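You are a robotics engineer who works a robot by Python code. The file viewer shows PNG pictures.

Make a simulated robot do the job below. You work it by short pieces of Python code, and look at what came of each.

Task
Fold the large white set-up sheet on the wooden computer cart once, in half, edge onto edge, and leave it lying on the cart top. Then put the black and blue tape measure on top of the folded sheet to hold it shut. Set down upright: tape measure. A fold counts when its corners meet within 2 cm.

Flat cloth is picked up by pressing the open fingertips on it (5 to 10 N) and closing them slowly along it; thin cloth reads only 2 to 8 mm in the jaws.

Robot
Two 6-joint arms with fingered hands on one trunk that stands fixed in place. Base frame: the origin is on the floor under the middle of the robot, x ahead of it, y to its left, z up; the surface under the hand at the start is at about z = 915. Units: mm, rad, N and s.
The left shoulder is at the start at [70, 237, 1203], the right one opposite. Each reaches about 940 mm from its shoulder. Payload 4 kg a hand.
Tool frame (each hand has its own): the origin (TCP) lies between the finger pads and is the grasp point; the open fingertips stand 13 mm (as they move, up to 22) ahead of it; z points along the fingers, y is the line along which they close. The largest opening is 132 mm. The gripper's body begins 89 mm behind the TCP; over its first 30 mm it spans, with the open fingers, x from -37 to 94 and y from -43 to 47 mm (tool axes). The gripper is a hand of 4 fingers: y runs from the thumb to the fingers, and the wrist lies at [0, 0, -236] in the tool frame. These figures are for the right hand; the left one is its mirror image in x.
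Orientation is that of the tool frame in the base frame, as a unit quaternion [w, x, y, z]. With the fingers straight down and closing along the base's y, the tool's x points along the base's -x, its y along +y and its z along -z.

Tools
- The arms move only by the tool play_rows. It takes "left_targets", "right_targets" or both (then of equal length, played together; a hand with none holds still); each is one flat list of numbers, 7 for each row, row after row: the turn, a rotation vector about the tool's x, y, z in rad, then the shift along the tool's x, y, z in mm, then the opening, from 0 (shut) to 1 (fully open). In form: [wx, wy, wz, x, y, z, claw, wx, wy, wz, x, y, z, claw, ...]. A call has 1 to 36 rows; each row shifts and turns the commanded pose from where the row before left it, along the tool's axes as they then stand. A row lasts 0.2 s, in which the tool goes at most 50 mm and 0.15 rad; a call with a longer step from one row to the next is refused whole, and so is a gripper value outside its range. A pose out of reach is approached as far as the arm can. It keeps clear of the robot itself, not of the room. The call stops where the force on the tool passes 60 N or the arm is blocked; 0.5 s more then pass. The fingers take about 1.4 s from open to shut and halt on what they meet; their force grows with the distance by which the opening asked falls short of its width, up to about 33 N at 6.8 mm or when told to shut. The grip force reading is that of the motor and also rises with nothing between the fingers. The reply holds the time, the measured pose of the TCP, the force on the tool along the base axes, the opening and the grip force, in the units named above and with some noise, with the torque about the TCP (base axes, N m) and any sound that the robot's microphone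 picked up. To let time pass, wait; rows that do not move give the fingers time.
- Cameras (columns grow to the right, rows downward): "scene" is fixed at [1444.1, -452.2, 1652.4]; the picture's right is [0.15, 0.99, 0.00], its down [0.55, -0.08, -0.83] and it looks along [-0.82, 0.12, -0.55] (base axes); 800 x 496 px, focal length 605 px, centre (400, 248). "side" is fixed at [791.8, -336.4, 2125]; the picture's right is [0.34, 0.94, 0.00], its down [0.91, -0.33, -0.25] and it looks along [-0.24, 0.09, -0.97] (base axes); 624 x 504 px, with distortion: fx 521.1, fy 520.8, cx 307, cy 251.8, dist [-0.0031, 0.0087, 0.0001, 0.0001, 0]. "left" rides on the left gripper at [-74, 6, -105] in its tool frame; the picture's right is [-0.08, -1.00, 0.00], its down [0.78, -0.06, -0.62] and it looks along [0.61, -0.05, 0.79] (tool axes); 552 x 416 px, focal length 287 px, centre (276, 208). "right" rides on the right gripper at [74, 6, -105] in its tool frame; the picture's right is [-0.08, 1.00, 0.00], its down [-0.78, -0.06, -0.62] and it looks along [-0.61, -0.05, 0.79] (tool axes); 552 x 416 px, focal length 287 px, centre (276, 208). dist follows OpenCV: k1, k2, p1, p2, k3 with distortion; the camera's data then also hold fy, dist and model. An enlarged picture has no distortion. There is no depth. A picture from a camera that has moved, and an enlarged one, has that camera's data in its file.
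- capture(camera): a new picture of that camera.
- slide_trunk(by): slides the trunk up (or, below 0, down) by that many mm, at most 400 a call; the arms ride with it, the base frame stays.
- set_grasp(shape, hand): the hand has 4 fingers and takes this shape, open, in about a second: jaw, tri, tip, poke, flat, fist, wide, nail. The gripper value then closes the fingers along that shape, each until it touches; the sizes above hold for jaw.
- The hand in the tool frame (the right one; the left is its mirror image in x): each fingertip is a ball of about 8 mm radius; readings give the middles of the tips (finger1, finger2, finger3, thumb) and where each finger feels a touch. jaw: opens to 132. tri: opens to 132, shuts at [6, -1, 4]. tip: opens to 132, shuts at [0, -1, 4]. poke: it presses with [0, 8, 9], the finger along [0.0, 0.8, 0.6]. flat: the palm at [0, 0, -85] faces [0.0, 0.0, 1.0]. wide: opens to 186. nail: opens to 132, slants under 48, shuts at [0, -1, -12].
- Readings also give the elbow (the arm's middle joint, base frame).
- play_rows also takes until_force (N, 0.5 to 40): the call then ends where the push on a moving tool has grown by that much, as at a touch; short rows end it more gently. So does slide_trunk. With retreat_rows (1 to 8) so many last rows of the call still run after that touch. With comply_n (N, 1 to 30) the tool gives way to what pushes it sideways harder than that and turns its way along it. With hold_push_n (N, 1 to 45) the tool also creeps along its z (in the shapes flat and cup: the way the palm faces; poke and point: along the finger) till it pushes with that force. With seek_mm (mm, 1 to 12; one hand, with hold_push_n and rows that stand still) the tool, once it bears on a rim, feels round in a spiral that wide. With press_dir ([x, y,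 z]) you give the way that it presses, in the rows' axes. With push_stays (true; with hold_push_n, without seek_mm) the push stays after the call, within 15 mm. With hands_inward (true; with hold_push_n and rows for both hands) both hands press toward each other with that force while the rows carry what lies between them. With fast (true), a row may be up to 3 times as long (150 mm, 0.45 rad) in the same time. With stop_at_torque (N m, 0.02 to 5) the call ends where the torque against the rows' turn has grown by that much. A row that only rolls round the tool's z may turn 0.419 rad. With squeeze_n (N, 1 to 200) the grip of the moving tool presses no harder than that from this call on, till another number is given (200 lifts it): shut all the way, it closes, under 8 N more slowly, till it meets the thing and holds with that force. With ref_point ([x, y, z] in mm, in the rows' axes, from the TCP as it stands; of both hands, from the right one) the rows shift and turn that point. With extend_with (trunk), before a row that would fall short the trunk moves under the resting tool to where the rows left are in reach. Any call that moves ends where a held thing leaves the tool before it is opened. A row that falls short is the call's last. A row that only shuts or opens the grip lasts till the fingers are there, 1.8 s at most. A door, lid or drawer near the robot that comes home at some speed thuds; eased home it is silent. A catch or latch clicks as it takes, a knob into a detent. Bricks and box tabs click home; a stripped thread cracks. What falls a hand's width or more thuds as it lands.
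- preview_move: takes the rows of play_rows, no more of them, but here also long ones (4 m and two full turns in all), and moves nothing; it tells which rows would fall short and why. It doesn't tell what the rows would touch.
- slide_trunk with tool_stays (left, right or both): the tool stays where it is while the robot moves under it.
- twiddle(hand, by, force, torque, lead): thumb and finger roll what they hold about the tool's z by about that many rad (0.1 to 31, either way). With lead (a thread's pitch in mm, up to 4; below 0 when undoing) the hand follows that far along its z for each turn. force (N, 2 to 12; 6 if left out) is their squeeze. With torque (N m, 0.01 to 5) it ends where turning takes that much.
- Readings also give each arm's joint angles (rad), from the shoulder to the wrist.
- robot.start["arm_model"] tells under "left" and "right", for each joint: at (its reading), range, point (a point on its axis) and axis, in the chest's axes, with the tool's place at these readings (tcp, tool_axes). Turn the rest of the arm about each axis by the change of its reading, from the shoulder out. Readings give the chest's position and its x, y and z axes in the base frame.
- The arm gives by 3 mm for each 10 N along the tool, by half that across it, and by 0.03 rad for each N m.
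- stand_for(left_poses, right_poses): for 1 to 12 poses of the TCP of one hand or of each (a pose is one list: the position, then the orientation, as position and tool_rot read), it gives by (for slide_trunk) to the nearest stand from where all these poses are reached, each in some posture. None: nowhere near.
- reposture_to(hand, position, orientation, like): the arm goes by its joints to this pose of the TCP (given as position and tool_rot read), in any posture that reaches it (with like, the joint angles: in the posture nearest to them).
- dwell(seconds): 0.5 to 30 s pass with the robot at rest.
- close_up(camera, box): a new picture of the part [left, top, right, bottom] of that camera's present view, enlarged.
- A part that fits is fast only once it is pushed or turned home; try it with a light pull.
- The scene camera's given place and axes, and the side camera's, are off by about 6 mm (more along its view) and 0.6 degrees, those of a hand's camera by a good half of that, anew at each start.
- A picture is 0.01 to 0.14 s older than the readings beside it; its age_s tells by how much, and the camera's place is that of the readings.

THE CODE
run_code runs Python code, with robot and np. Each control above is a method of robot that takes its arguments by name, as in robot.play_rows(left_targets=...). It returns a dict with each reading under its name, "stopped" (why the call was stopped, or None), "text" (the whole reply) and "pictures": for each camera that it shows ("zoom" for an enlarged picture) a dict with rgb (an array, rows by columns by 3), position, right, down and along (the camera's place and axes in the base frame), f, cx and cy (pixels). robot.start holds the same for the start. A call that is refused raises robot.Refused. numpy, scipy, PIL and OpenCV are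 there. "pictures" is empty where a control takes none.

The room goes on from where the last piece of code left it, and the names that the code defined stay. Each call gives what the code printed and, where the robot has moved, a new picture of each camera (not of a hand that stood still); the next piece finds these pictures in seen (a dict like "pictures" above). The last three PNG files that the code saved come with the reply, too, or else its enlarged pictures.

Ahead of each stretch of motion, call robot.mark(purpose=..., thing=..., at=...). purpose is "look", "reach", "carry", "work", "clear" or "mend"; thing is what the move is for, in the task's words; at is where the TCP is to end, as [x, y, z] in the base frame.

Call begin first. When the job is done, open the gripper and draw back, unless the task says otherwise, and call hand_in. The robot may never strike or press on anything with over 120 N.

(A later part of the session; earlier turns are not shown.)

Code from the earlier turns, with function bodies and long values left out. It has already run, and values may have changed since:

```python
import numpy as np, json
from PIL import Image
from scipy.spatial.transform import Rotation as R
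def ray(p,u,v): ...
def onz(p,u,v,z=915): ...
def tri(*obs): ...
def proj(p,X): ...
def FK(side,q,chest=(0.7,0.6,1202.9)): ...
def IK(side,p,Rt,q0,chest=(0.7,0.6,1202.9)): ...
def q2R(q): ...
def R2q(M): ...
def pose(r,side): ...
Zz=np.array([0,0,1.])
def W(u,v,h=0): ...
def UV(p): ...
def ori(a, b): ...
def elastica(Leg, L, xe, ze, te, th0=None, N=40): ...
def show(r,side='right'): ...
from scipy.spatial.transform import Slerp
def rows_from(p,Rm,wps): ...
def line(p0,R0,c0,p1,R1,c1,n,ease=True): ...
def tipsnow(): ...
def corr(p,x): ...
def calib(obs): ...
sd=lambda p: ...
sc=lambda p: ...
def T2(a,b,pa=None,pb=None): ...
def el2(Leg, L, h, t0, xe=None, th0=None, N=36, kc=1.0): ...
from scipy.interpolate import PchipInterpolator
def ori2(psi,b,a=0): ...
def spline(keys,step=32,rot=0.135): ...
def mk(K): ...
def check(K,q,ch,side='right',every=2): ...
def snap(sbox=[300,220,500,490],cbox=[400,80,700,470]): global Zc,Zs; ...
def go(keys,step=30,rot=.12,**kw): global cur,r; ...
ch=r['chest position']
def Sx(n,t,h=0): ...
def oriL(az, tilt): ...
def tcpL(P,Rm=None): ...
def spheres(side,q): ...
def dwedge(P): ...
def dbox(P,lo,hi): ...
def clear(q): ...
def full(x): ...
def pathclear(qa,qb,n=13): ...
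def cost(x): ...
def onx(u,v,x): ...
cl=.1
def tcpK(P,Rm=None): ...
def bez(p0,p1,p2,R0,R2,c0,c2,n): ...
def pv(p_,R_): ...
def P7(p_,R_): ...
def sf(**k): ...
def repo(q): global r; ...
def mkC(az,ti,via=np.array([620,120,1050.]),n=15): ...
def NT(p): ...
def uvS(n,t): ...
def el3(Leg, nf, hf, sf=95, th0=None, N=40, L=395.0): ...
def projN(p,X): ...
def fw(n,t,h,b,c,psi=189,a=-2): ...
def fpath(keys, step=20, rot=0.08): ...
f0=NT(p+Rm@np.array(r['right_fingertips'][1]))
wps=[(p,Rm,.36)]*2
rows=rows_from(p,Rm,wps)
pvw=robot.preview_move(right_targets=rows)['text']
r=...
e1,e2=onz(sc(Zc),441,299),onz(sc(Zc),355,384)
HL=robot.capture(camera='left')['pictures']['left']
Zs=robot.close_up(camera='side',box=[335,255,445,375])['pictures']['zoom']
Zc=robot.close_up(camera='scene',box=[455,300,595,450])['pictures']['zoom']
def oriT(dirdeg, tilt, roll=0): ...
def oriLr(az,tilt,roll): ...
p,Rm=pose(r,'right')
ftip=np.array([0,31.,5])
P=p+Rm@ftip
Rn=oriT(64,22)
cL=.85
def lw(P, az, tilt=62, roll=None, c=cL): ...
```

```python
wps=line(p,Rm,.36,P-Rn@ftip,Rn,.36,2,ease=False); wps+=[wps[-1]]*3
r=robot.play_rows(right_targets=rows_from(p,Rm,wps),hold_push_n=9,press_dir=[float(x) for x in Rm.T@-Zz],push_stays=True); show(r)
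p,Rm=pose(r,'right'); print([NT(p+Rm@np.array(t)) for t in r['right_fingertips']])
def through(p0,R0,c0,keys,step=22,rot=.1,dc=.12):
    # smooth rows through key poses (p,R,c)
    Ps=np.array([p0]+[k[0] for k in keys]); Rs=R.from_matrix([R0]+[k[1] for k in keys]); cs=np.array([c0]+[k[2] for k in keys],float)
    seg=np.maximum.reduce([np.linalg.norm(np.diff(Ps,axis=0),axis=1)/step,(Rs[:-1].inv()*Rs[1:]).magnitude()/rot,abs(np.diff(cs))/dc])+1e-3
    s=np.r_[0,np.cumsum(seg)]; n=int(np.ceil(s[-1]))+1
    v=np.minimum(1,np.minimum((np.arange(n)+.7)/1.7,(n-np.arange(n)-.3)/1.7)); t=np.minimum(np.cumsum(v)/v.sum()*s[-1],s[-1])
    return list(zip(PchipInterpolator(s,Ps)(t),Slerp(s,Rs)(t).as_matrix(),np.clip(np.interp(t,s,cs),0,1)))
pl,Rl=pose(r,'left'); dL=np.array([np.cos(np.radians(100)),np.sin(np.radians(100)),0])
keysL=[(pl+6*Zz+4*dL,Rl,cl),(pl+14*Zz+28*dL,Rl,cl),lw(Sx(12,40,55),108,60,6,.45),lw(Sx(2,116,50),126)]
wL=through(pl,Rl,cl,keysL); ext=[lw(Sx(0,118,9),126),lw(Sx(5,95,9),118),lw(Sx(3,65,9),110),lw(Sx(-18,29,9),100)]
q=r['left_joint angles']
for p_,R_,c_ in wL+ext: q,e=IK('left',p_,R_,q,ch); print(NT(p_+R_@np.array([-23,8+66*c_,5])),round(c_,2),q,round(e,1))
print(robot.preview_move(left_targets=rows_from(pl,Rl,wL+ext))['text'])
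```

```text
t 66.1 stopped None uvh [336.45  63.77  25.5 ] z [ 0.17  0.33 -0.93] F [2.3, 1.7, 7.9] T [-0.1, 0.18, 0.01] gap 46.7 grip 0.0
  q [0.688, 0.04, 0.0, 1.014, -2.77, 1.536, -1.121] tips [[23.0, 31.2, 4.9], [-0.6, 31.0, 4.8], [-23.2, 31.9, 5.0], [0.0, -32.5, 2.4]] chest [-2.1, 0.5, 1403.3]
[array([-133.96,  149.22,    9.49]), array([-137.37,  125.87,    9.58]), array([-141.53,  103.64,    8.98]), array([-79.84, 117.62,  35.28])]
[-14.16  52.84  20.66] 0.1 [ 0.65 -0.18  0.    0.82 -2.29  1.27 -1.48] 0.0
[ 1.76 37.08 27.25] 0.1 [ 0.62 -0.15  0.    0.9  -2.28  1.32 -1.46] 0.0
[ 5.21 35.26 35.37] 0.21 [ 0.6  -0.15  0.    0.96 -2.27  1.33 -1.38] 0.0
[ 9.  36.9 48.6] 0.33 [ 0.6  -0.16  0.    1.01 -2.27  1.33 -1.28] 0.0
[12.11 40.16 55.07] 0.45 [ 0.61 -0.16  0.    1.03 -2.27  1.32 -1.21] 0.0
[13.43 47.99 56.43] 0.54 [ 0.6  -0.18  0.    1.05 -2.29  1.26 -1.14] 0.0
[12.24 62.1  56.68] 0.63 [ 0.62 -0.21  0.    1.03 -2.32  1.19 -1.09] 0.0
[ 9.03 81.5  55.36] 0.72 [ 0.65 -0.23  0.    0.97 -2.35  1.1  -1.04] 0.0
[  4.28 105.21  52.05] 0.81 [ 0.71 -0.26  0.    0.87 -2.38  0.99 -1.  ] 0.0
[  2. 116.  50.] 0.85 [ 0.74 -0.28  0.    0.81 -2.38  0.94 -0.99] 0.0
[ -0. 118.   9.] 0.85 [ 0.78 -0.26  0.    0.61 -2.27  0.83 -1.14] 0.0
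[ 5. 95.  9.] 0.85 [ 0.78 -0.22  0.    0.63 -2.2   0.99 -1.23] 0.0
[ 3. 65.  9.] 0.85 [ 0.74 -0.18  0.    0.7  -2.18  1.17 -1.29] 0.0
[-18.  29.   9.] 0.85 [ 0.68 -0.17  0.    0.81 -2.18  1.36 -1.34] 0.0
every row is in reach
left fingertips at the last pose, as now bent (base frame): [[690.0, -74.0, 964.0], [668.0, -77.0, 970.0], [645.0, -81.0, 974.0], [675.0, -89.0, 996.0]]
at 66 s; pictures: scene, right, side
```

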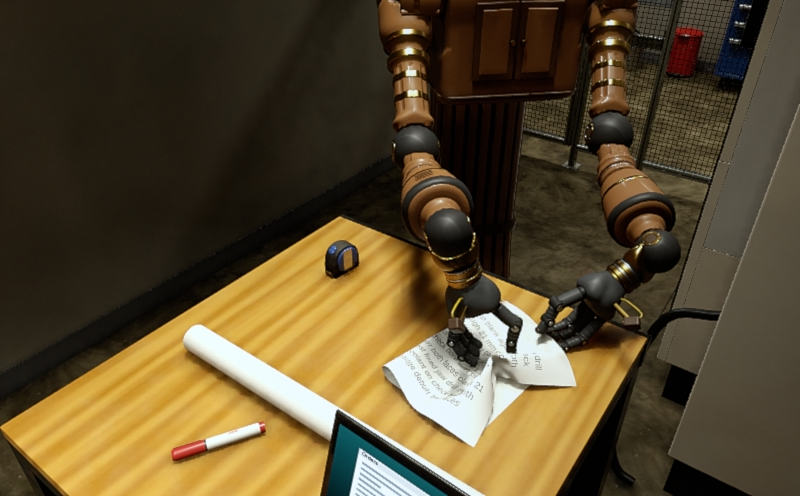

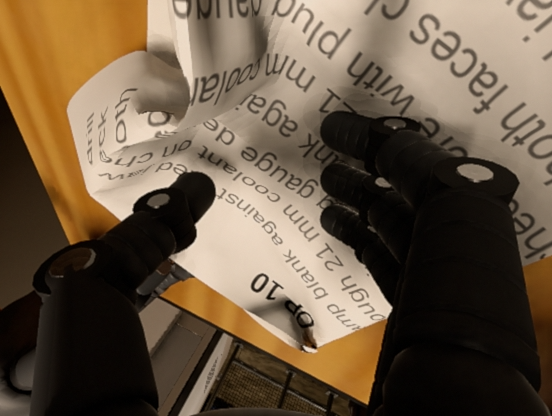

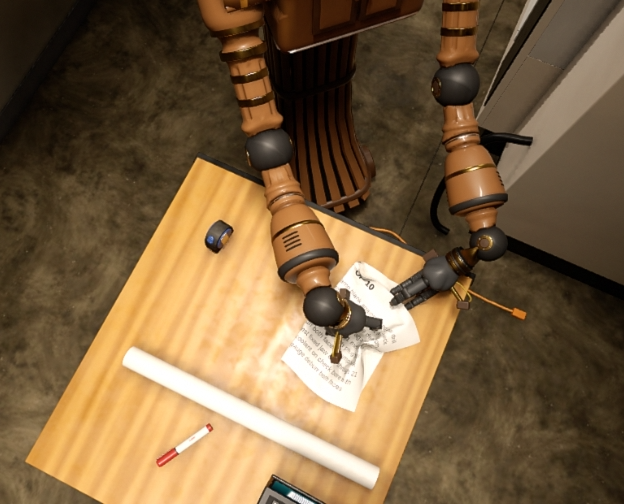

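```python
robot.mark(purpose='mend',thing='set-up sheet',at=[float(x) for x in lw(Sx(0,118,9),126)[0]])
wL=through(pl,Rl,cl,keysL[:2]+[lw(Sx(30,30,60),110,60,6,.6)])
r=robot.play_rows(left_targets=rows_from(pl,Rl,wL)); show(r,'left'); show(r)
snap([280,240,460,440],[380,240,640,480])
```

```text
t 68.0 stopped None uvh [436.27 -38.6  102.3 ] z [ 0.24 -0.84 -0.49] F [0.2, -0.4, -0.2] T [-0.03, -0.01, -0.04] gap 75.1 grip 0.0
  q [0.606, -0.141, 0.0, 1.072, -2.257, 1.323, -1.173] tips [[-22.2, 46.2, 4.8], [-0.6, 45.6, 5.3], [23.3, 46.7, 5.3], [-0.2, -46.7, 2.6]] chest [-0.3, 0.4, 1402.4]
t 68.0 stopped None uvh [336.66  63.85  25.4 ] z [ 0.16  0.33 -0.93] F [0.6, 1.6, 9.2] T [-0.13, 0.24, -0.02] gap 47.5 grip 0.0
  q [0.688, 0.038, 0.0, 1.014, -2.772, 1.539, -1.119] tips [[23.0, 31.2, 4.9], [-0.4, 32.3, 5.0], [-23.2, 31.9, 5.0], [0.0, -32.5, 2.4]] chest [-0.3, 0.4, 1402.4]
at 68 s; pictures: scene, left, side, z2.png, z0.png
```

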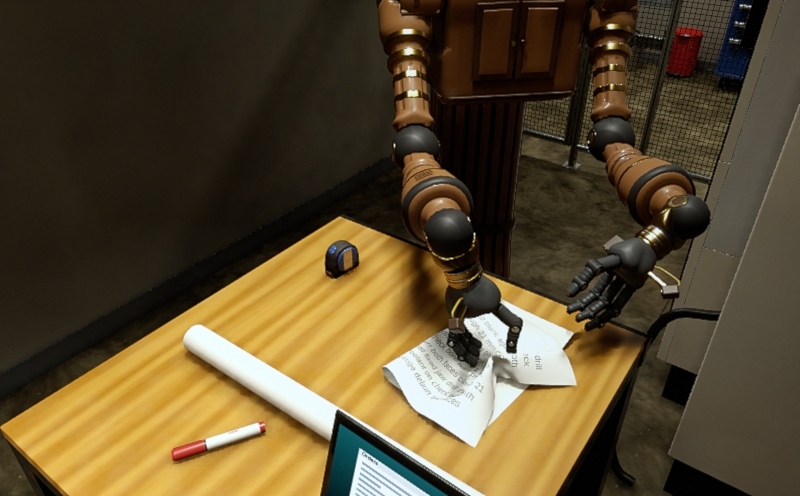

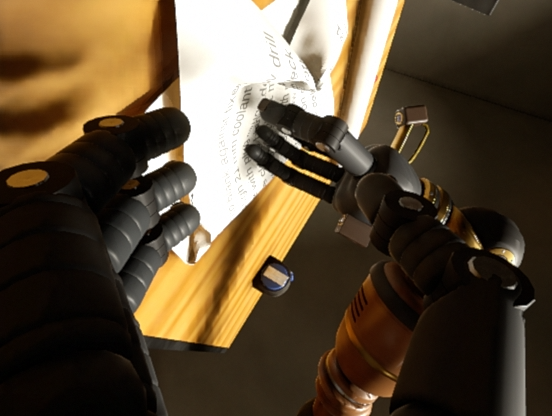

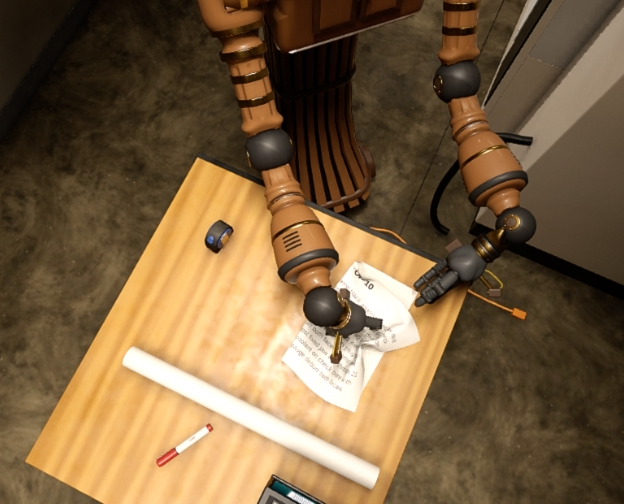

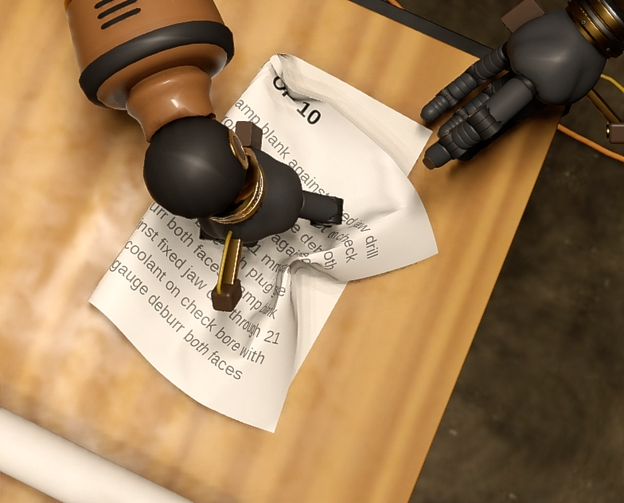

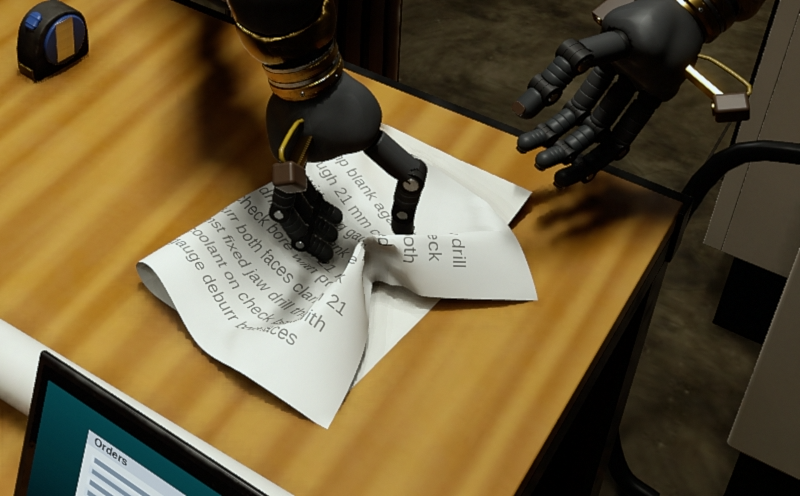

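```python
def T3(a,b): x,e=tri((sd(Zs),*a),(sc(Zc),*b)); return x,e
Cn,e=T3((432.5,130.5),(531,192)); Dn,e2=T3((438,254),(538,300)); An,e3=T3((274,432),(327,429)); print('C',NT(Cn),e,'D',NT(Dn),e2,'A',NT(An))
print('ridge end',NT(T3((404,204),(490,230))[0]),'side edge',NT(T3((412,190),(510,226))[0]))
eB=onz(sc(Zc),355,385); t2=eB-Cn; t2[2]=0; t2/=np.linalg.norm(t2); n2=np.cross(Zz,t2); print('t2',np.degrees(np.arctan2(t2[1],t2[0])),'B est',NT(Cn+297*t2))
C2=np.array([Cn[0],Cn[1],915.])
def S2(n,t,h=0): return C2+n*n2+t*t2+h*Zz
def NT2(p): d=np.array(p)-C2; return np.array([d@n2,d@t2,p[2]-915])
print('in new frame: D',NT2(Dn),'A',NT2(An))
print('D wing front edge',NT2(onz(sc(Zc),440,299)),NT2(onz(sc(Zc),490,300)),'side edge',NT2(onz(sd(Zs),428,217,925)),NT2(onz(sd(Zs),412,183,935)))
def handpts(side,p,Rm,c):
    y=8+66*c; dy=np.interp(c,[0,.5,.6,1],[17,13,11,-2]); my=np.interp(c,[0,.3,.5,1],[43,53,57,59]); o=[]
    for x in (-23,0,23):
        ch_=np.array([[x,y,5],[x,y+dy,-9],[x,my,-46],[x,35,-88]])
        for a,b in zip(ch_[:-1],ch_[1:]): o+=[(a+(b-a)*t,10) for t in (0,.33,.66)]
    ch_=np.array([[0,-y-2,4],[0,-y-dy-2,-12],[0,-my-9,-48],[0,-35,-92]])
    for a,b in zip(ch_[:-1],ch_[1:]): o+=[(a+(b-a)*t,11) for t in (0,.33,.66)]
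    sx=1 if side=='right' else -1
    o+=[(np.array([0,0,-115]),45),(np.array([0,0,-170]),40),(np.array([0,0,-236]),45),(np.array([sx*80,6,-110]),22),(np.array([-sx*45,0,-125]),22)]
    return [(p+Rm@v,k) for v,k in o]
def hclear(a,b): return min(np.linalg.norm(x-y)-k-l for x,k in a for y,l in b)
HRp=handpts('right',*pose(r,'right'),.36)
for P_,az in [(Sx(8,114,45),126),(Sx(8,114,9),126),(Sx(12,90,9),118),(Sx(5,60,9),108),(S2(-15,30,9),100)]:
    w=lw(P_,az); print(NT2(P_),round(hclear(handpts('left',*w),HRp)),IK('left',w[0],w[1],r['left_joint angles'],ch))
```

```text
C [ 1.49 11.76 19.26] [0.78 0.78] D [ 33.32 118.54   1.88] [0.23 0.23] A [-74.75 309.01  -0.69]
ridge end [-14.11  88.05  32.35] side edge [-4.99 71.47 26.55]
t2 -50.60844418081168 B est [-79.87 297.4   19.26]
in new frame: D [59.86 93.97  1.88] A [  8.1  306.76  -0.69]
D wing front edge [  0.24 144.07  -0.  ] [ 30.51 118.12   0.  ] side edge [35.45 70.33 10.  ] [ 7.22 52.46 20.  ]
[34.27 96.55 45.  ] 19 (array([ 0.74, -0.26,  0.  ,  0.79, -2.36,  0.93, -1.01]), np.float64(3.865485339242662e-13))
[34.27 96.55  9.  ] 29 (array([ 0.78, -0.25,  0.  ,  0.62, -2.26,  0.85, -1.14]), np.float64(5.002929296066474e-13))
[31.54 72.37  9.  ] 45 (array([ 0.77, -0.21,  0.  ,  0.65, -2.2 ,  1.01, -1.23]), np.float64(2.536968229678462e-13))
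[16.59 45.43  9.  ] 28 (array([ 0.76, -0.17,  0.  ,  0.68, -2.17,  1.2 , -1.32]), np.float64(3.4350719029079254e-11))
[-15.  30.   9.] 29 (array([ 0.71, -0.18,  0.  ,  0.76, -2.18,  1.34, -1.35]), np.float64(4.1714784211846115e-12))
at 68 s; pictures: none, as the robot has not moved
```

```python
pl,Rl=pose(r,'left')
wL=through(pl,Rl,.6,[lw(S2(36,85,52),122),lw(S2(30,100,30),126),lw(S2(30,100,14),126)],step=20)
r=robot.play_rows(left_targets=rows_from(pl,Rl,wL)); show(r,'left')
pl,Rl=pose(r,'left'); print([NT2(pl+Rl@np.array(t)) for t in r['left_fingertips']])
w0=lw(S2(30,100,14),126)
wL=[w0]*3+through(*w0,[lw(S2(31,78,14),119),lw(S2(22,57,14),112)],step=8)
robot.mark(purpose='mend',thing='set-up sheet',at=[float(x) for x in lw(S2(-15,28,10),100)[0]])
r=robot.play_rows(left_targets=rows_from(w0[0],w0[1],wL),hold_push_n=3,press_dir=[float(x) for x in Rl.T@-Zz]); show(r,'left'); show(r)
pl,Rl=pose(r,'left'); print([NT2(pl+Rl@np.array(t)) for t in r['left_fingertips']])
snap([280,240,460,440],[380,240,640,480])
```

```text
t 70.7 stopped None uvh [430.14  61.49  77.2 ] z [ 0.45 -0.76 -0.47] F [0.7, 0.5, 0.3] T [-0.01, 0.0, -0.02] gap 112.2 grip 0.0
  q [0.759, -0.264, 0.0, 0.672, -2.304, 0.859, -1.1] tips [[-22.5, 64.2, 5.7], [0.1, 64.3, 5.7], [23.3, 64.0, 4.3], [-0.4, -66.9, 4.5]] chest [-0.5, 0.5, 1402.4]
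[array([28.9 , 99.07, 14.99]), array([ 6.65, 97.72, 18.73]), array([-15.95,  95.3 ,  23.56]), array([ 23.17, 159.81, 133.12])]
t 73.5 stopped None uvh [422.81  13.24  70.3 ] z [ 0.26 -0.85 -0.46] F [1.2, 0.3, 0.2] T [-0.02, -0.02, -0.01] gap 112.3 grip 0.0
  q [0.742, -0.19, 0.0, 0.703, -2.194, 1.122, -1.271] tips [[-22.6, 63.3, 6.5], [0.5, 64.6, 5.3], [23.3, 64.0, 4.3], [-0.4, -66.9, 4.5]] chest [-0.6, 0.4, 1402.4]
t 73.5 stopped None uvh [336.1   63.83  25.7 ] z [ 0.16  0.33 -0.93] F [-0.2, 0.1, 9.3] T [-0.15, 0.2, 0.06] gap 47.2 grip 0.1
  q [0.689, 0.04, 0.0, 1.012, -2.772, 1.541, -1.121] tips [[22.3, 31.7, 5.0], [0.4, 32.2, 5.2], [-23.2, 31.9, 5.0], [0.0, -32.5, 2.4]] chest [-0.6, 0.4, 1402.4]
[array([21.3 , 57.31,  8.46]), array([-0.1 , 49.04, 11.7 ]), array([-21.27,  41.95,  16.45]), array([  1.3 , 113.39, 126.38])]
at 74 s; pictures: scene, left, side, z2.png, z0.png
```

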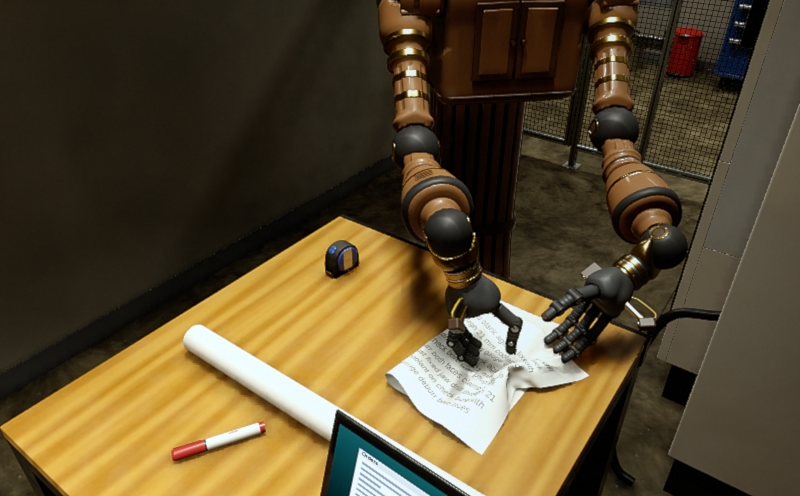

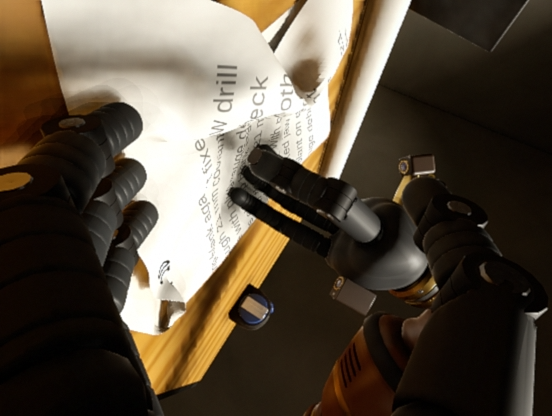

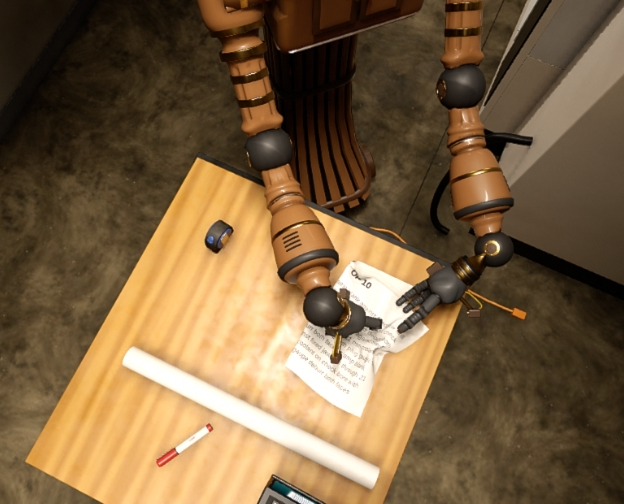

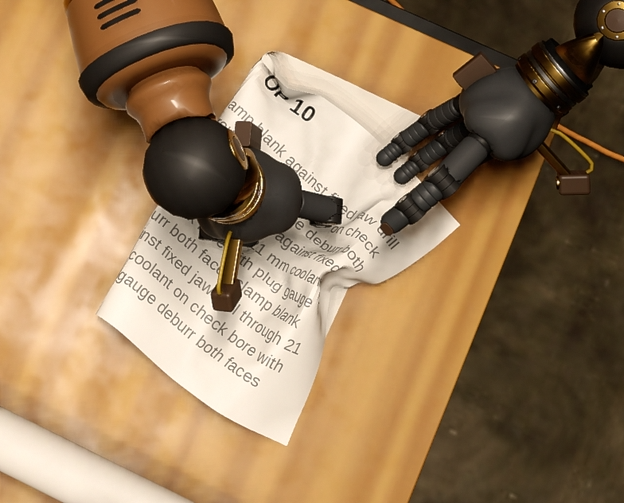

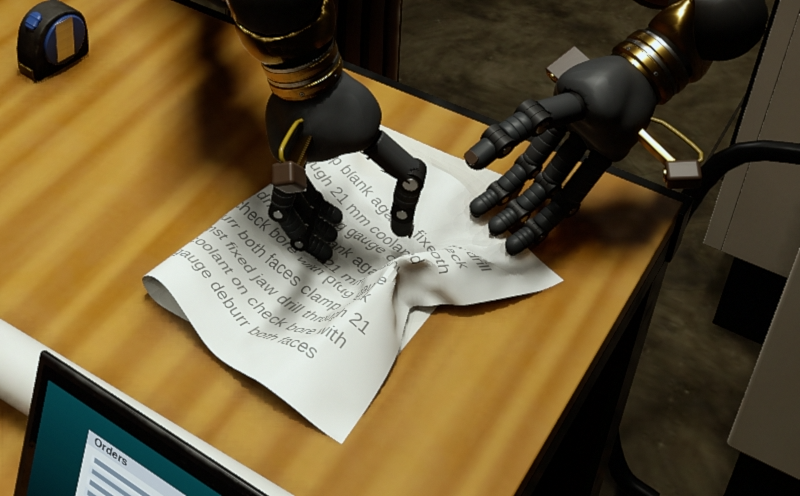

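```python
print([l for l in r['text'].split('\n') if 'mean' in l or 'touch' in l or 'push' in l or 'stopped' in l])
for n,a,b in [('A',(287,446),(342,443)),('D',(459.5,224),(563,280)),('apexB',(97,315),(142,280)),('ridge',(322,283),(399,260))]:
    x,e=T3(a,b); print(n,NT2(x),e)
print('base edge',NT2(onz(sc(Zc),435,307)),NT2(onz(sc(Zc),402,349)),'base side',NT2(onz(sd(Zs),275,52)),NT2(onz(sd(Zs),350,83)),NT2(onz(sd(Zs),418,119)))
HL=robot.capture(camera='left')['pictures']['left']; Image.fromarray(HL['rgb']).resize((1104,832)).save('z1.png')
Zs=robot.close_up(camera='side',box=[335,255,445,375])['pictures']['zoom']; Image.fromarray(Zs['rgb']).save('z2.png')
Zc=robot.close_up(camera='scene',box=[470,300,610,450])['pictures']['zoom']; Image.fromarray(Zc['rgb']).save('z0.png')
```

```text
[]
A [ 23.8  311.03   1.42] [0.09 0.09]
D [64.06 59.54  1.23] [0.39 0.39]
apexB [-178.77  301.23   17.41] [0.52 0.52]
ridge [-22.41 177.51  52.19] [0.36 0.36]
base edge [  1.93 154.19   0.  ] [  6.59 208.48   0.  ] base side [-161.93    4.29    0.  ] [-86.    -5.87   0.  ] [-14.41  -8.29   0.  ]
at 74 s; pictures: z1.png, z2.png, z0.png
```

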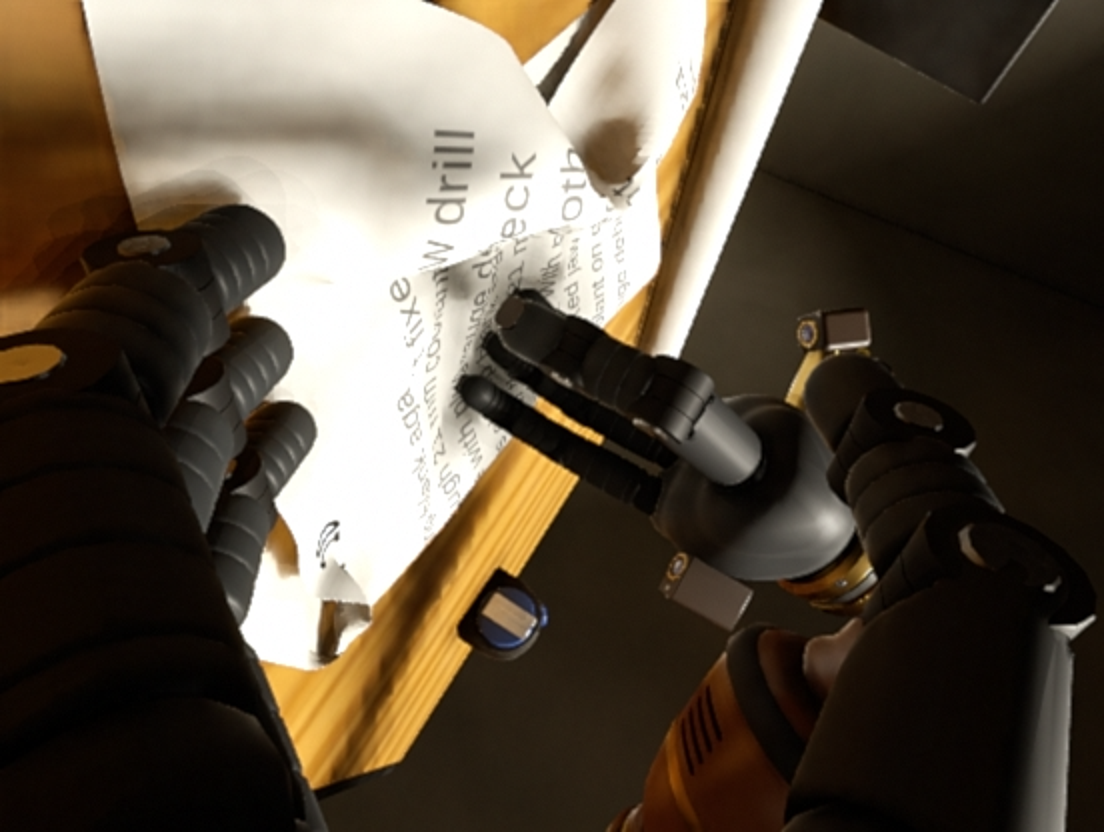

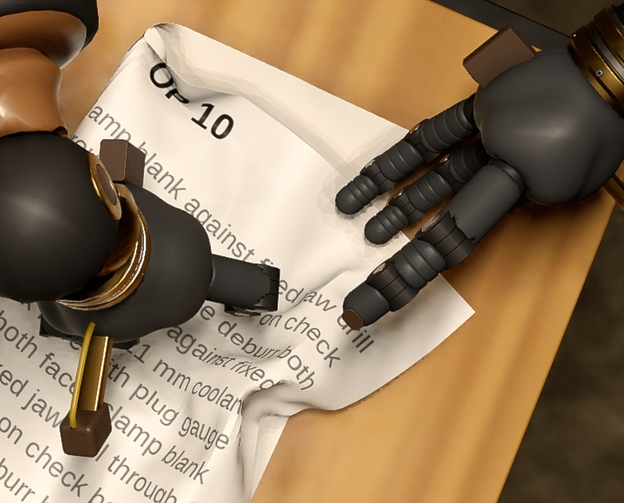

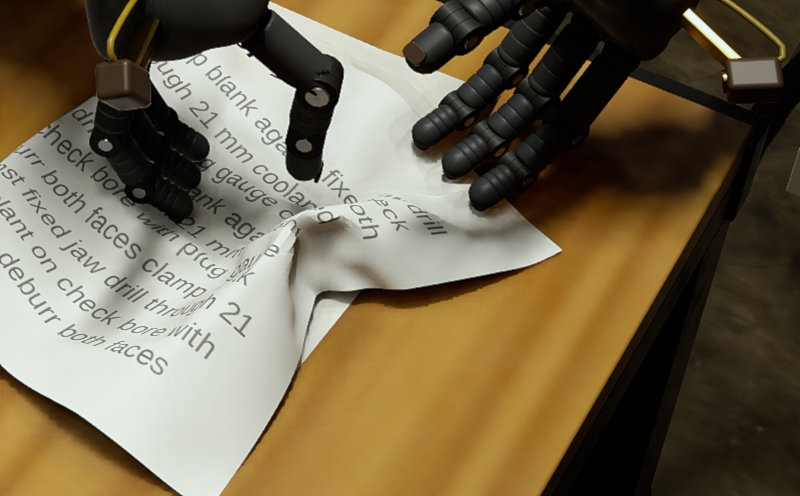

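```python
Dp=onz(sd(Zs),474.5,312,916); print('D',NT2(Dp),NT2(onz(sc(Zc),562,253,916)),NT2(onz(HL,41,0,916)))
print('side',NT2(onz(sd(Zs),443,282,916)),NT2(onz(sc(Zc),510,201,916)),NT2(onz(HL,65,110,916)),'front',NT2(onz(sd(Zs),400,379,917)),NT2(onz(sc(Zc),470,281,917)))
print('C',NT2(onz(HL,40,132,916)),'M',NT2(T3((300,410),(318,293))[0]))
Za=robot.close_up(camera='side',box=[300,360,390,430])['pictures']['zoom']; Image.fromarray(Za['rgb']).save('z2.png')
Zb=robot.close_up(camera='scene',box=[420,390,530,465])['pictures']['zoom']; Image.fromarray(Zb['rgb']).save('z0.png')
HR=robot.capture(camera='right')['pictures']['right']; Image.fromarray(HR['rgb']).resize((1104,832)).save('z1.png')
```

```text
D [64.92 59.82  1.  ] [64.94 61.57  1.  ] [64.39 54.04  1.  ]
side [42.27 54.07  1.  ] [26.86 45.42  1.  ] [34.58 43.11  1.  ] front [ 46.63 113.47   2.  ] [ 40.39 111.13   2.  ]
C [32.63 32.43  1.  ] M [ -1.86 163.48   4.97]
at 74 s; pictures: z2.png, z0.png, z1.png
```

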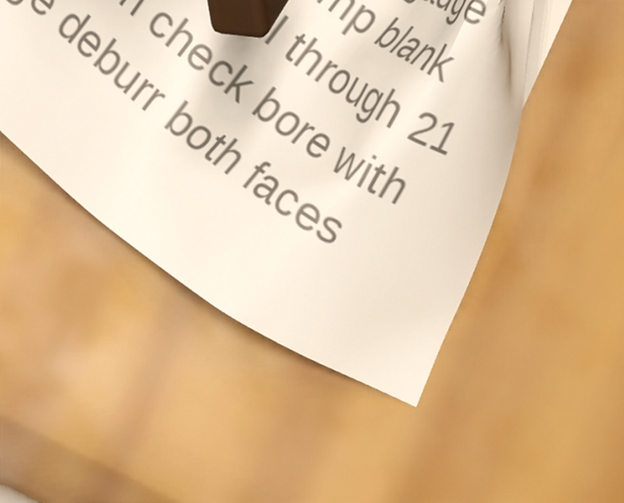

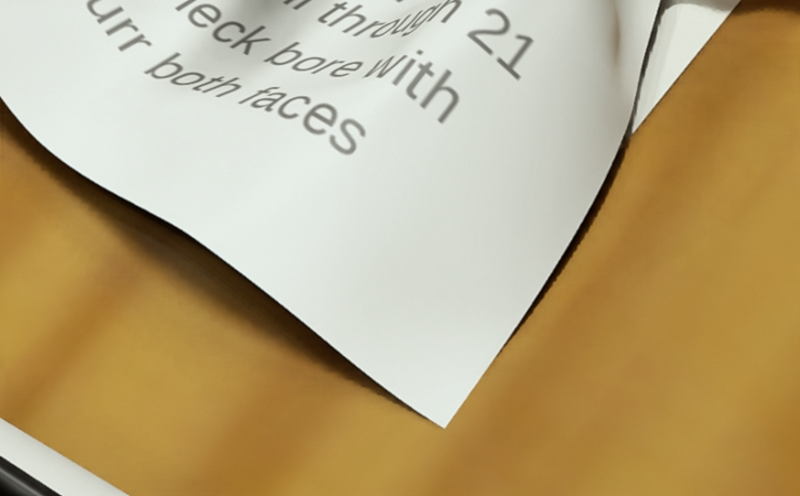

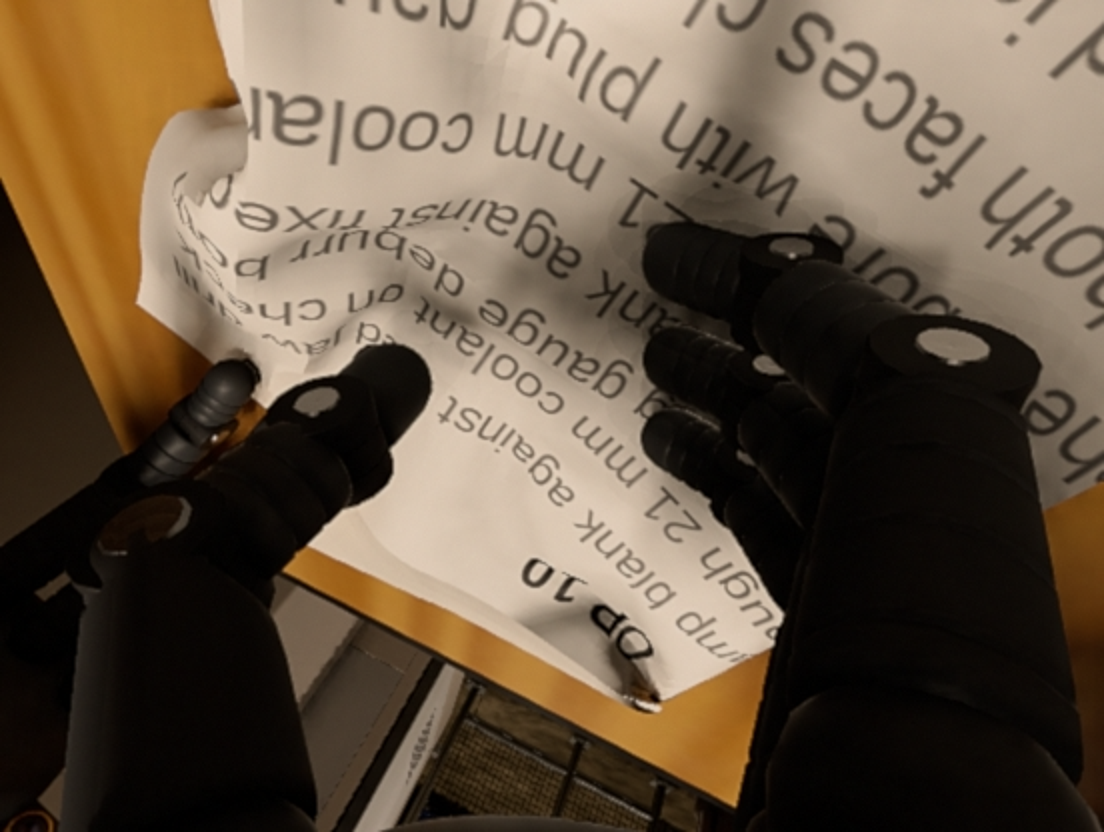

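```python
pl,Rl=pose(r,'left'); print('left tip in scene zoom',proj(sc(Zc),pl+Rl@np.array(r['left_fingertips'][0])),'seen about (484,196)')
def rw(P,dirdeg,tilt,roll=0,c=.36,fx=0):
    # right hand: finger at tool x=fx on P; roll>0 lowers the camera-side finger
    M=oriL(dirdeg+180,tilt); d=np.array([np.cos(np.radians(dirdeg+180)),np.sin(np.radians(dirdeg+180)),0]); M2=R.from_rotvec(-d*np.radians(roll)).as_matrix()@M
    return np.array(P)-M2@np.array([fx,8+66*c,5.]),M2,c
w=rw(S2(10,303,9),35,42,10,.5,23); print([NT2(w[0]+w[1]@np.array([x,41,5])) for x in (23,0,-23)])
for dz in [-100,-130]:
    c2=(0,0,1402.4+dz); print(dz)
    for name,w in [('now',(*pose(r,'right'),0)),('A',rw(S2(10,303,9),35,42,10,.5,23)),('A2',rw(S2(10,303,9),30,46,10,.5,23)),('ridge',rw(S2(-20,165,9),42,34,0,.4)),('strip',rw(S2(-95,15,9),130,28,0,.3)),('strip2',rw(S2(-95,15,9),100,26,0,.3)),('foldC',rw(S2(-210,40,9),60,24,0,.3)),('foldB',rw(S2(-200,270,9),42,24,0,.3))]:
        q,e=IK('right',w[0],w[1],r['right_joint angles'],c2); print('  ',name,q,round(e,1),FK('right',q,c2)[2][3].round())
    for name,w in [('now',(pl,Rl)),('D',lw(S2(46,73,9),112)),('pulled',lw(S2(52,25,9),105)),('C',lw(S2(-20,12,9),100))]:
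        q,e=IK('left',w[0],w[1],r['left_joint angles'],c2); print('   L',name,q,round(e,1),FK('left',q,c2)[2][3].round())
    for a in (0,18):
        q,e=IK('right',W(-45,15,45),ori(a,0),[0,1,0,2.1,-2,1.8,2.8],c2); print('   tape',a,q,round(e,1),FK('right',q,c2)[2][3].round())
```

```text
left tip in scene zoom [491.37 197.25] seen about (484,196)
[array([ 10., 303.,   9.]), array([ 11.73, 280.42,  12.99]), array([ 13.47, 257.83,  16.99])]
-100
   now [ 0.75  0.04  0.    1.21 -2.76  1.78 -1.03] 0.0 [ 336. -252. 1061.]
   A [ 1.23  0.13  0.    0.18 -2.41  0.96 -0.92] 22.0 [ 415. -283. 1215.]
   A2 [ 1.22  0.13  0.    0.18 -2.36  0.89 -0.89] 9.6 [ 414. -285. 1210.]
   ridge [ 0.8  -0.    0.    1.06 -2.75  1.41 -0.71] 0.0 [ 349. -237. 1076.]
   strip [ 0.81 -0.12  0.    0.99 -2.73  2.01 -2.02] 39.9 [ 348. -195. 1079.]
   strip2 [ 0.62 -0.13  0.    1.39 -2.74  2.01 -1.49] 6.4 [ 301. -191. 1031.]
   foldC [ 0.32  0.06  0.    1.91 -2.69  1.97 -0.83] 0.0 [ 212. -257.  973.]
   foldB [ 0.7   0.35  0.    1.21 -2.55  1.64 -0.79] 0.0 [ 311. -359. 1065.]
   L now [ 0.72 -0.22  0.    1.03 -2.31  1.31 -1.01] 0.0 [ 324.  160. 1060.]
   L D [ 0.85 -0.19  0.    0.81 -2.25  1.25 -1.08] 0.0 [ 355.  169. 1094.]
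   L pulled [ 0.81 -0.12  0.    0.9  -2.17  1.42 -1.14] 0.0 [ 349.  195. 1079.]
   L C [ 0.64 -0.2   0.    1.18 -2.24  1.55 -1.08] 0.0 [ 305.  166. 1040.]
   tape 0 [-0.05  1.13  0.    2.13 -1.98  1.75  2.84] 0.0 [  93. -560. 1147.]
   tape 18 [-0.21  1.17  0.    2.33 -2.32  1.64  3.  ] 0.9 [  71. -567. 1161.]
-130
   now [ 0.78  0.04  0.    1.24 -2.76  1.84 -1.01] 0.0 [ 343. -252. 1040.]
   A [ 1.28  0.13  0.    0.18 -2.43  1.01 -0.89] 17.1 [ 419. -285. 1200.]
   A2 [ 1.26  0.14  0.    0.18 -2.39  0.94 -0.86] 4.3 [ 418. -286. 1195.]
   ridge [ 0.82 -0.    0.    1.1  -2.76  1.47 -0.68] 0.0 [ 354. -237. 1053.]
   strip [ 1.1  -0.12  0.    0.51 -2.75  2.01 -2.08] 54.4 [ 401. -193. 1139.]
   strip2 [ 0.63 -0.12  0.    1.44 -2.7   2.01 -1.46] 21.0 [ 305. -194. 1004.]
   foldC [ 0.35  0.08  0.    1.95 -2.64  2.01 -0.78] 5.8 [ 222. -264.  948.]
   foldB [ 0.73  0.36  0.    1.25 -2.54  1.7  -0.77] 0.0 [ 317. -361. 1043.]
   L now [ 0.73 -0.22  0.    1.09 -2.33  1.35 -0.95] 0.0 [ 327.  158. 1034.]
   L D [ 0.86 -0.2   0.    0.88 -2.27  1.29 -1.01] 0.0 [ 356.  167. 1066.]
   L pulled [ 0.82 -0.12  0.    0.97 -2.18  1.46 -1.07] 0.0 [ 351.  194. 1052.]
   L C [ 0.66 -0.21  0.    1.23 -2.24  1.59 -1.01] 0.0 [ 310.  164. 1015.]
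   tape 0 [-0.02  1.21  0.    2.15 -1.89  1.75  2.88] 0.0 [  98. -572. 1146.]
   tape 18 [-0.12  1.19  0.    2.35 -2.25  1.73  3.  ] 5.7 [  84. -569. 1135.]
at 74 s; pictures: none, as the robot has not moved
```

```python
pl,Rl=pose(r,'left')
w0=lw(S2(46,73,11),113)
wL=through(pl,Rl,cL,[lw(S2(28,61,14),112),lw(S2(42,71,14),113),w0],step=14)
r=robot.play_rows(left_targets=rows_from(pl,Rl,wL))
pl,Rl=pose(r,'left')
r=robot.play_rows(left_targets=[0,0,0,0,0,0,cL]*4,hold_push_n=5,press_dir=[float(x) for x in Rl.T@-Zz],push_stays=True); show(r,'left')
pl,Rl=pose(r,'left'); print([NT2(pl+Rl@np.array(t)) for t in r['left_fingertips']])
snap([335,255,445,375],[470,300,610,450])
p,Rm=pose(r,'right'); HLp=handpts('left',pl,Rl,cL); HLe=handpts('left',*lw(S2(5,47,9),106))
keysR=[(p+14*Zz,Rm,.36),rw(S2(-108,110,62),75,25,0,.33),rw(S2(-98,20,55),108,27,0,.3),rw(S2(-95,9,30),110,27,0,.3)]
wR=through(p,Rm,.36,keysR); q=r['right_joint angles']
for w in wR+[rw(S2(-95,9,9),110,27,0,.3)]:
    q,e=IK('right',w[0],w[1],q,ch); print(NT2(w[0]),q,round(e,1),round(hclear(handpts('right',*w),HLp)),round(hclear(handpts('right',*w),HLe)),FK('right',q,ch)[2][3].round())
print(robot.preview_move(right_targets=rows_from(p,Rm,wR+[rw(S2(-95,9,9),110,27,0,.3)]))['text'])
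```

```text
t 75.8 stopped None uvh [441.86  31.96  70.  ] z [ 0.26 -0.85 -0.46] F [-1.1, -1.7, 1.7] T [-0.09, 0.06, 0.08] gap 111.8 grip 0.1
  q [1.028, -0.171, 0.0, 0.168, -2.014, 0.986, -1.506] tips [[-23.4, 64.3, 4.8], [0.3, 63.1, 4.7], [23.3, 64.0, 4.3], [-0.4, -66.9, 4.5]] chest [-1.1, 0.7, 1401.0]
[array([42.72, 71.62,  7.74]), array([20.45, 65.45, 13.1 ]), array([-1.11, 58.19, 16.65]), array([ 23.48, 129.94, 125.93])]
[-77.85 137.65  33.55] [ 0.69  0.04  0.    1.04 -2.77  1.56 -1.11] 0.0 47 15 [ 321. -251. 1145.]
[-79.25 132.58  52.69] [ 0.69  0.04  0.    1.09 -2.74  1.62 -1.14] 0.0 47 5 [ 321. -253. 1146.]
[-83.65 115.47  70.43] [ 0.66  0.04  0.    1.18 -2.71  1.7  -1.17] 0.0 60 8 [ 315. -251. 1140.]
[-87.6   96.67  79.07] [ 0.64  0.03  0.    1.25 -2.69  1.75 -1.21] 0.0 74 23 [ 308. -247. 1133.]
[-89.54  80.55  79.  ] [ 0.63  0.01  0.    1.26 -2.68  1.79 -1.28] 0.0 77 36 [ 305. -242. 1131.]
[-90.86  63.07  78.56] [ 0.62 -0.01  0.    1.27 -2.69  1.83 -1.36] 0.0 74 48 [ 303. -234. 1129.]
[-91.57  45.24  77.74] [ 0.61 -0.03  0.    1.28 -2.69  1.86 -1.43] 0.0 65 39 [ 301. -226. 1128.]
[-91.66  28.11  76.47] [ 0.61 -0.06  0.    1.28 -2.71  1.9  -1.51] 0.0 57 25 [ 300. -216. 1127.]
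[-91.12  12.73  74.7 ] [ 0.61 -0.08  0.    1.26 -2.72  1.93 -1.59] 0.0 51 13 [ 300. -207. 1128.]
[-89.95   0.15  72.35] [ 0.62 -0.1   0.    1.24 -2.74  1.95 -1.68] 0.0 45 4 [ 302. -199. 1130.]
[-88.33  -9.09  57.02] [ 0.61 -0.12  0.    1.21 -2.76  1.93 -1.72] 0.0 41 -6 [ 298. -194. 1128.]
[-87.53 -12.22  47.08] [ 0.6  -0.13  0.    1.19 -2.77  1.91 -1.74] 0.0 41 -8 [ 297. -192. 1128.]
[-87.53 -12.22  26.08] [ 0.59 -0.12  0.    1.14 -2.78  1.85 -1.76] 0.0 44 -1 [ 295. -193. 1126.]
every row is in reach
right fingertips at the last pose, as now bent (base frame): [[629.0, -88.0, 919.0], [608.0, -95.0, 920.0], [586.0, -103.0, 919.0], [589.0, -42.0, 951.0]]
at 76 s; pictures: scene, left, side, z2.png, z0.png
```

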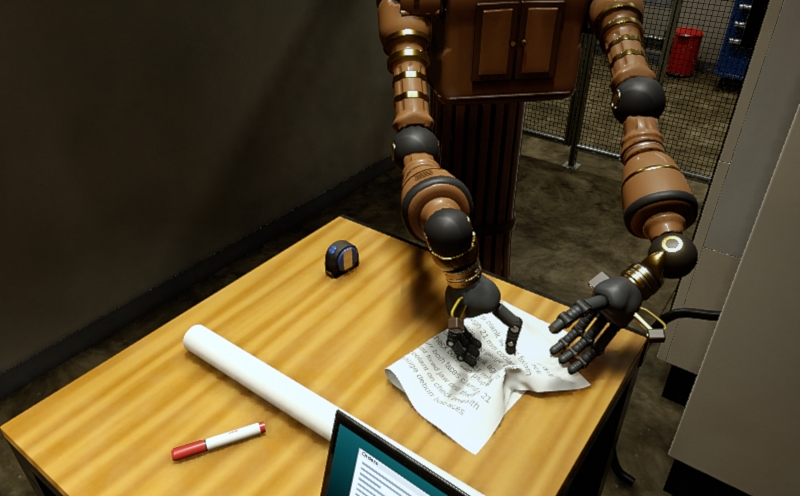

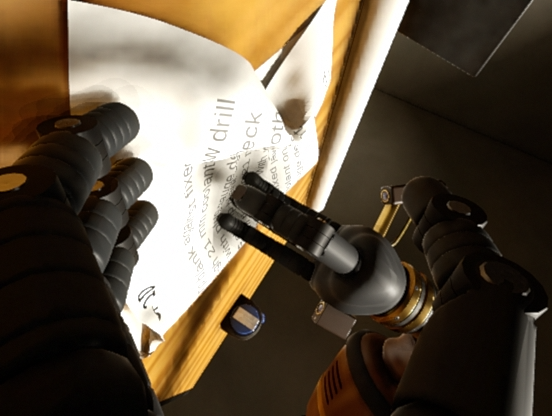

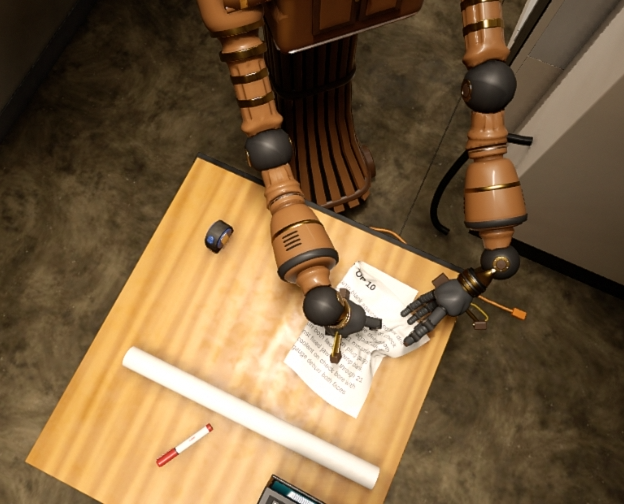

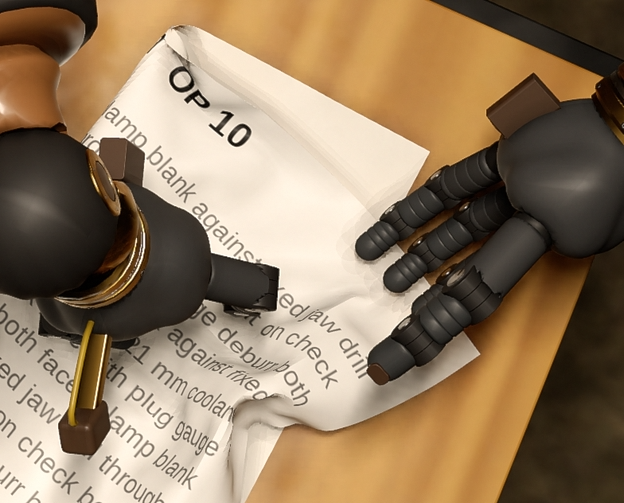

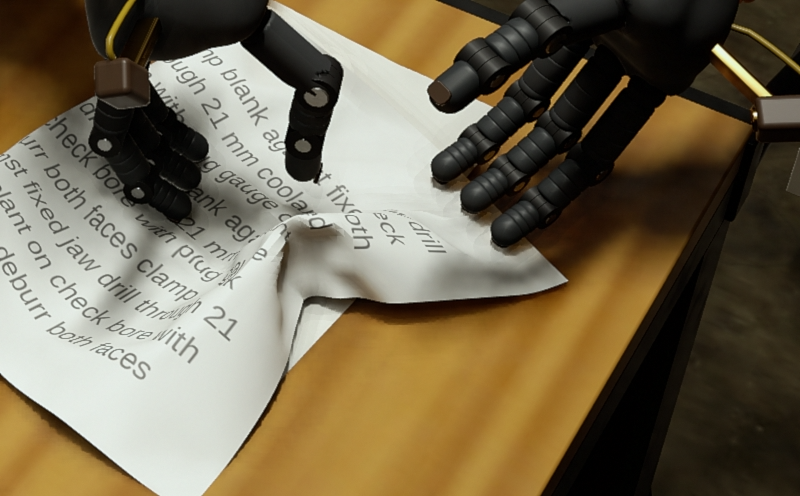

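```python
cR=.2
HLe=handpts('left',*lw(S2(-2,34,9),104))
keysR=[(p+14*Zz,Rm,.36),rw(S2(-108,125,60),62,24,3,.28,23),rw(S2(-102,35,55),62,26,8,cR,23),rw(S2(-98,12,32),62,26,8,cR,23)]
wR=through(p,Rm,.36,keysR); q=r['right_joint angles']
for w in wR[-3:]+[rw(S2(-98,12,9),62,26,8,cR,23)]:
    q,e=IK('right',w[0],w[1],q,ch); print([NT2(w[0]+w[1]@np.array([x,21,5])) for x in (23,0,-23)],q,round(e,1),round(hclear(handpts('right',*w),HLp)),round(hclear(handpts('right',*w),HLe)),FK('right',q,ch)[2][3].round())
pvw=robot.preview_move(right_targets=rows_from(p,Rm,wR+[rw(S2(-98,12,9),62,26,8,cR,23)]))['text']; print(pvw)
if pvw.startswith('every'):
    robot.mark(purpose='mend',thing='set-up sheet',at=[float(x) for x in rw(S2(-98,12,9),62,26,8,cR,23)[0]])
    r=robot.play_rows(right_targets=rows_from(p,Rm,wR)); show(r); show(r,'left')
    snap([280,240,460,440],[380,240,640,480])
```

```text
[array([-101.64,   33.43,   54.76]), array([-110.39,   12.4 ,   57.96]), array([-119.15,   -8.62,   61.16])] [ 0.46 -0.1   0.    1.49 -2.76  1.82 -0.89] 0.0 55 43 [ 256. -202. 1097.]
[array([-99.1,  17.7,  40.3]), array([-107.86,   -3.33,   43.5 ]), array([-116.61,  -24.35,   46.7 ])] [ 0.43 -0.13  0.    1.5  -2.8   1.79 -0.9 ] 0.0 50 31 [ 245. -190. 1092.]
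[array([-97.83,  11.94,  32.09]), array([-106.59,   -9.08,   35.29]), array([-115.34,  -30.11,   38.49])] [ 0.41 -0.14  0.    1.49 -2.81  1.77 -0.91] 0.0 50 27 [ 241. -186. 1091.]
[array([-97.83,  11.94,   9.09]), array([-106.59,   -9.08,   12.29]), array([-115.34,  -30.11,   15.49])] [ 0.4  -0.14  0.    1.44 -2.81  1.71 -0.93] 0.0 58 19 [ 237. -188. 1088.]
every row is in reach
right fingertips at the last pose, as now bent (base frame): [[601.0, -105.0, 916.0], [581.0, -93.0, 920.0], [561.0, -83.0, 923.0], [612.0, -45.0, 950.0]]
t 78.2 stopped None uvh [341.72 -86.48  47.6 ] z [ 0.09  0.45 -0.89] F [0.6, 0.4, 0.1] T [0.01, 0.01, -0.01] gap 24.7 grip 0.1
  q [0.417, -0.141, 0.0, 1.487, -2.803, 1.773, -0.902] tips [[23.2, 21.0, 6.0], [0.4, 21.1, 6.6], [-22.7, 21.1, 6.0], [0.2, -22.5, 2.5]] chest [-0.4, 0.6, 1401.1]
t 78.2 stopped None uvh [442.84  32.83  69.3 ] z [ 0.27 -0.84 -0.47] F [-0.8, 0.5, 6.6] T [0.16, -0.05, 0.01] gap 112.5 grip 0.0
  q [1.025, -0.171, 0.0, 0.176, -2.021, 0.984, -1.508] tips [[-22.8, 63.4, 6.1], [-0.1, 63.7, 4.8], [23.3, 64.0, 4.3], [-0.4, -66.9, 4.5]] chest [-0.4, 0.6, 1401.1]
at 78 s; pictures: scene, right, side, z2.png, z0.png
```

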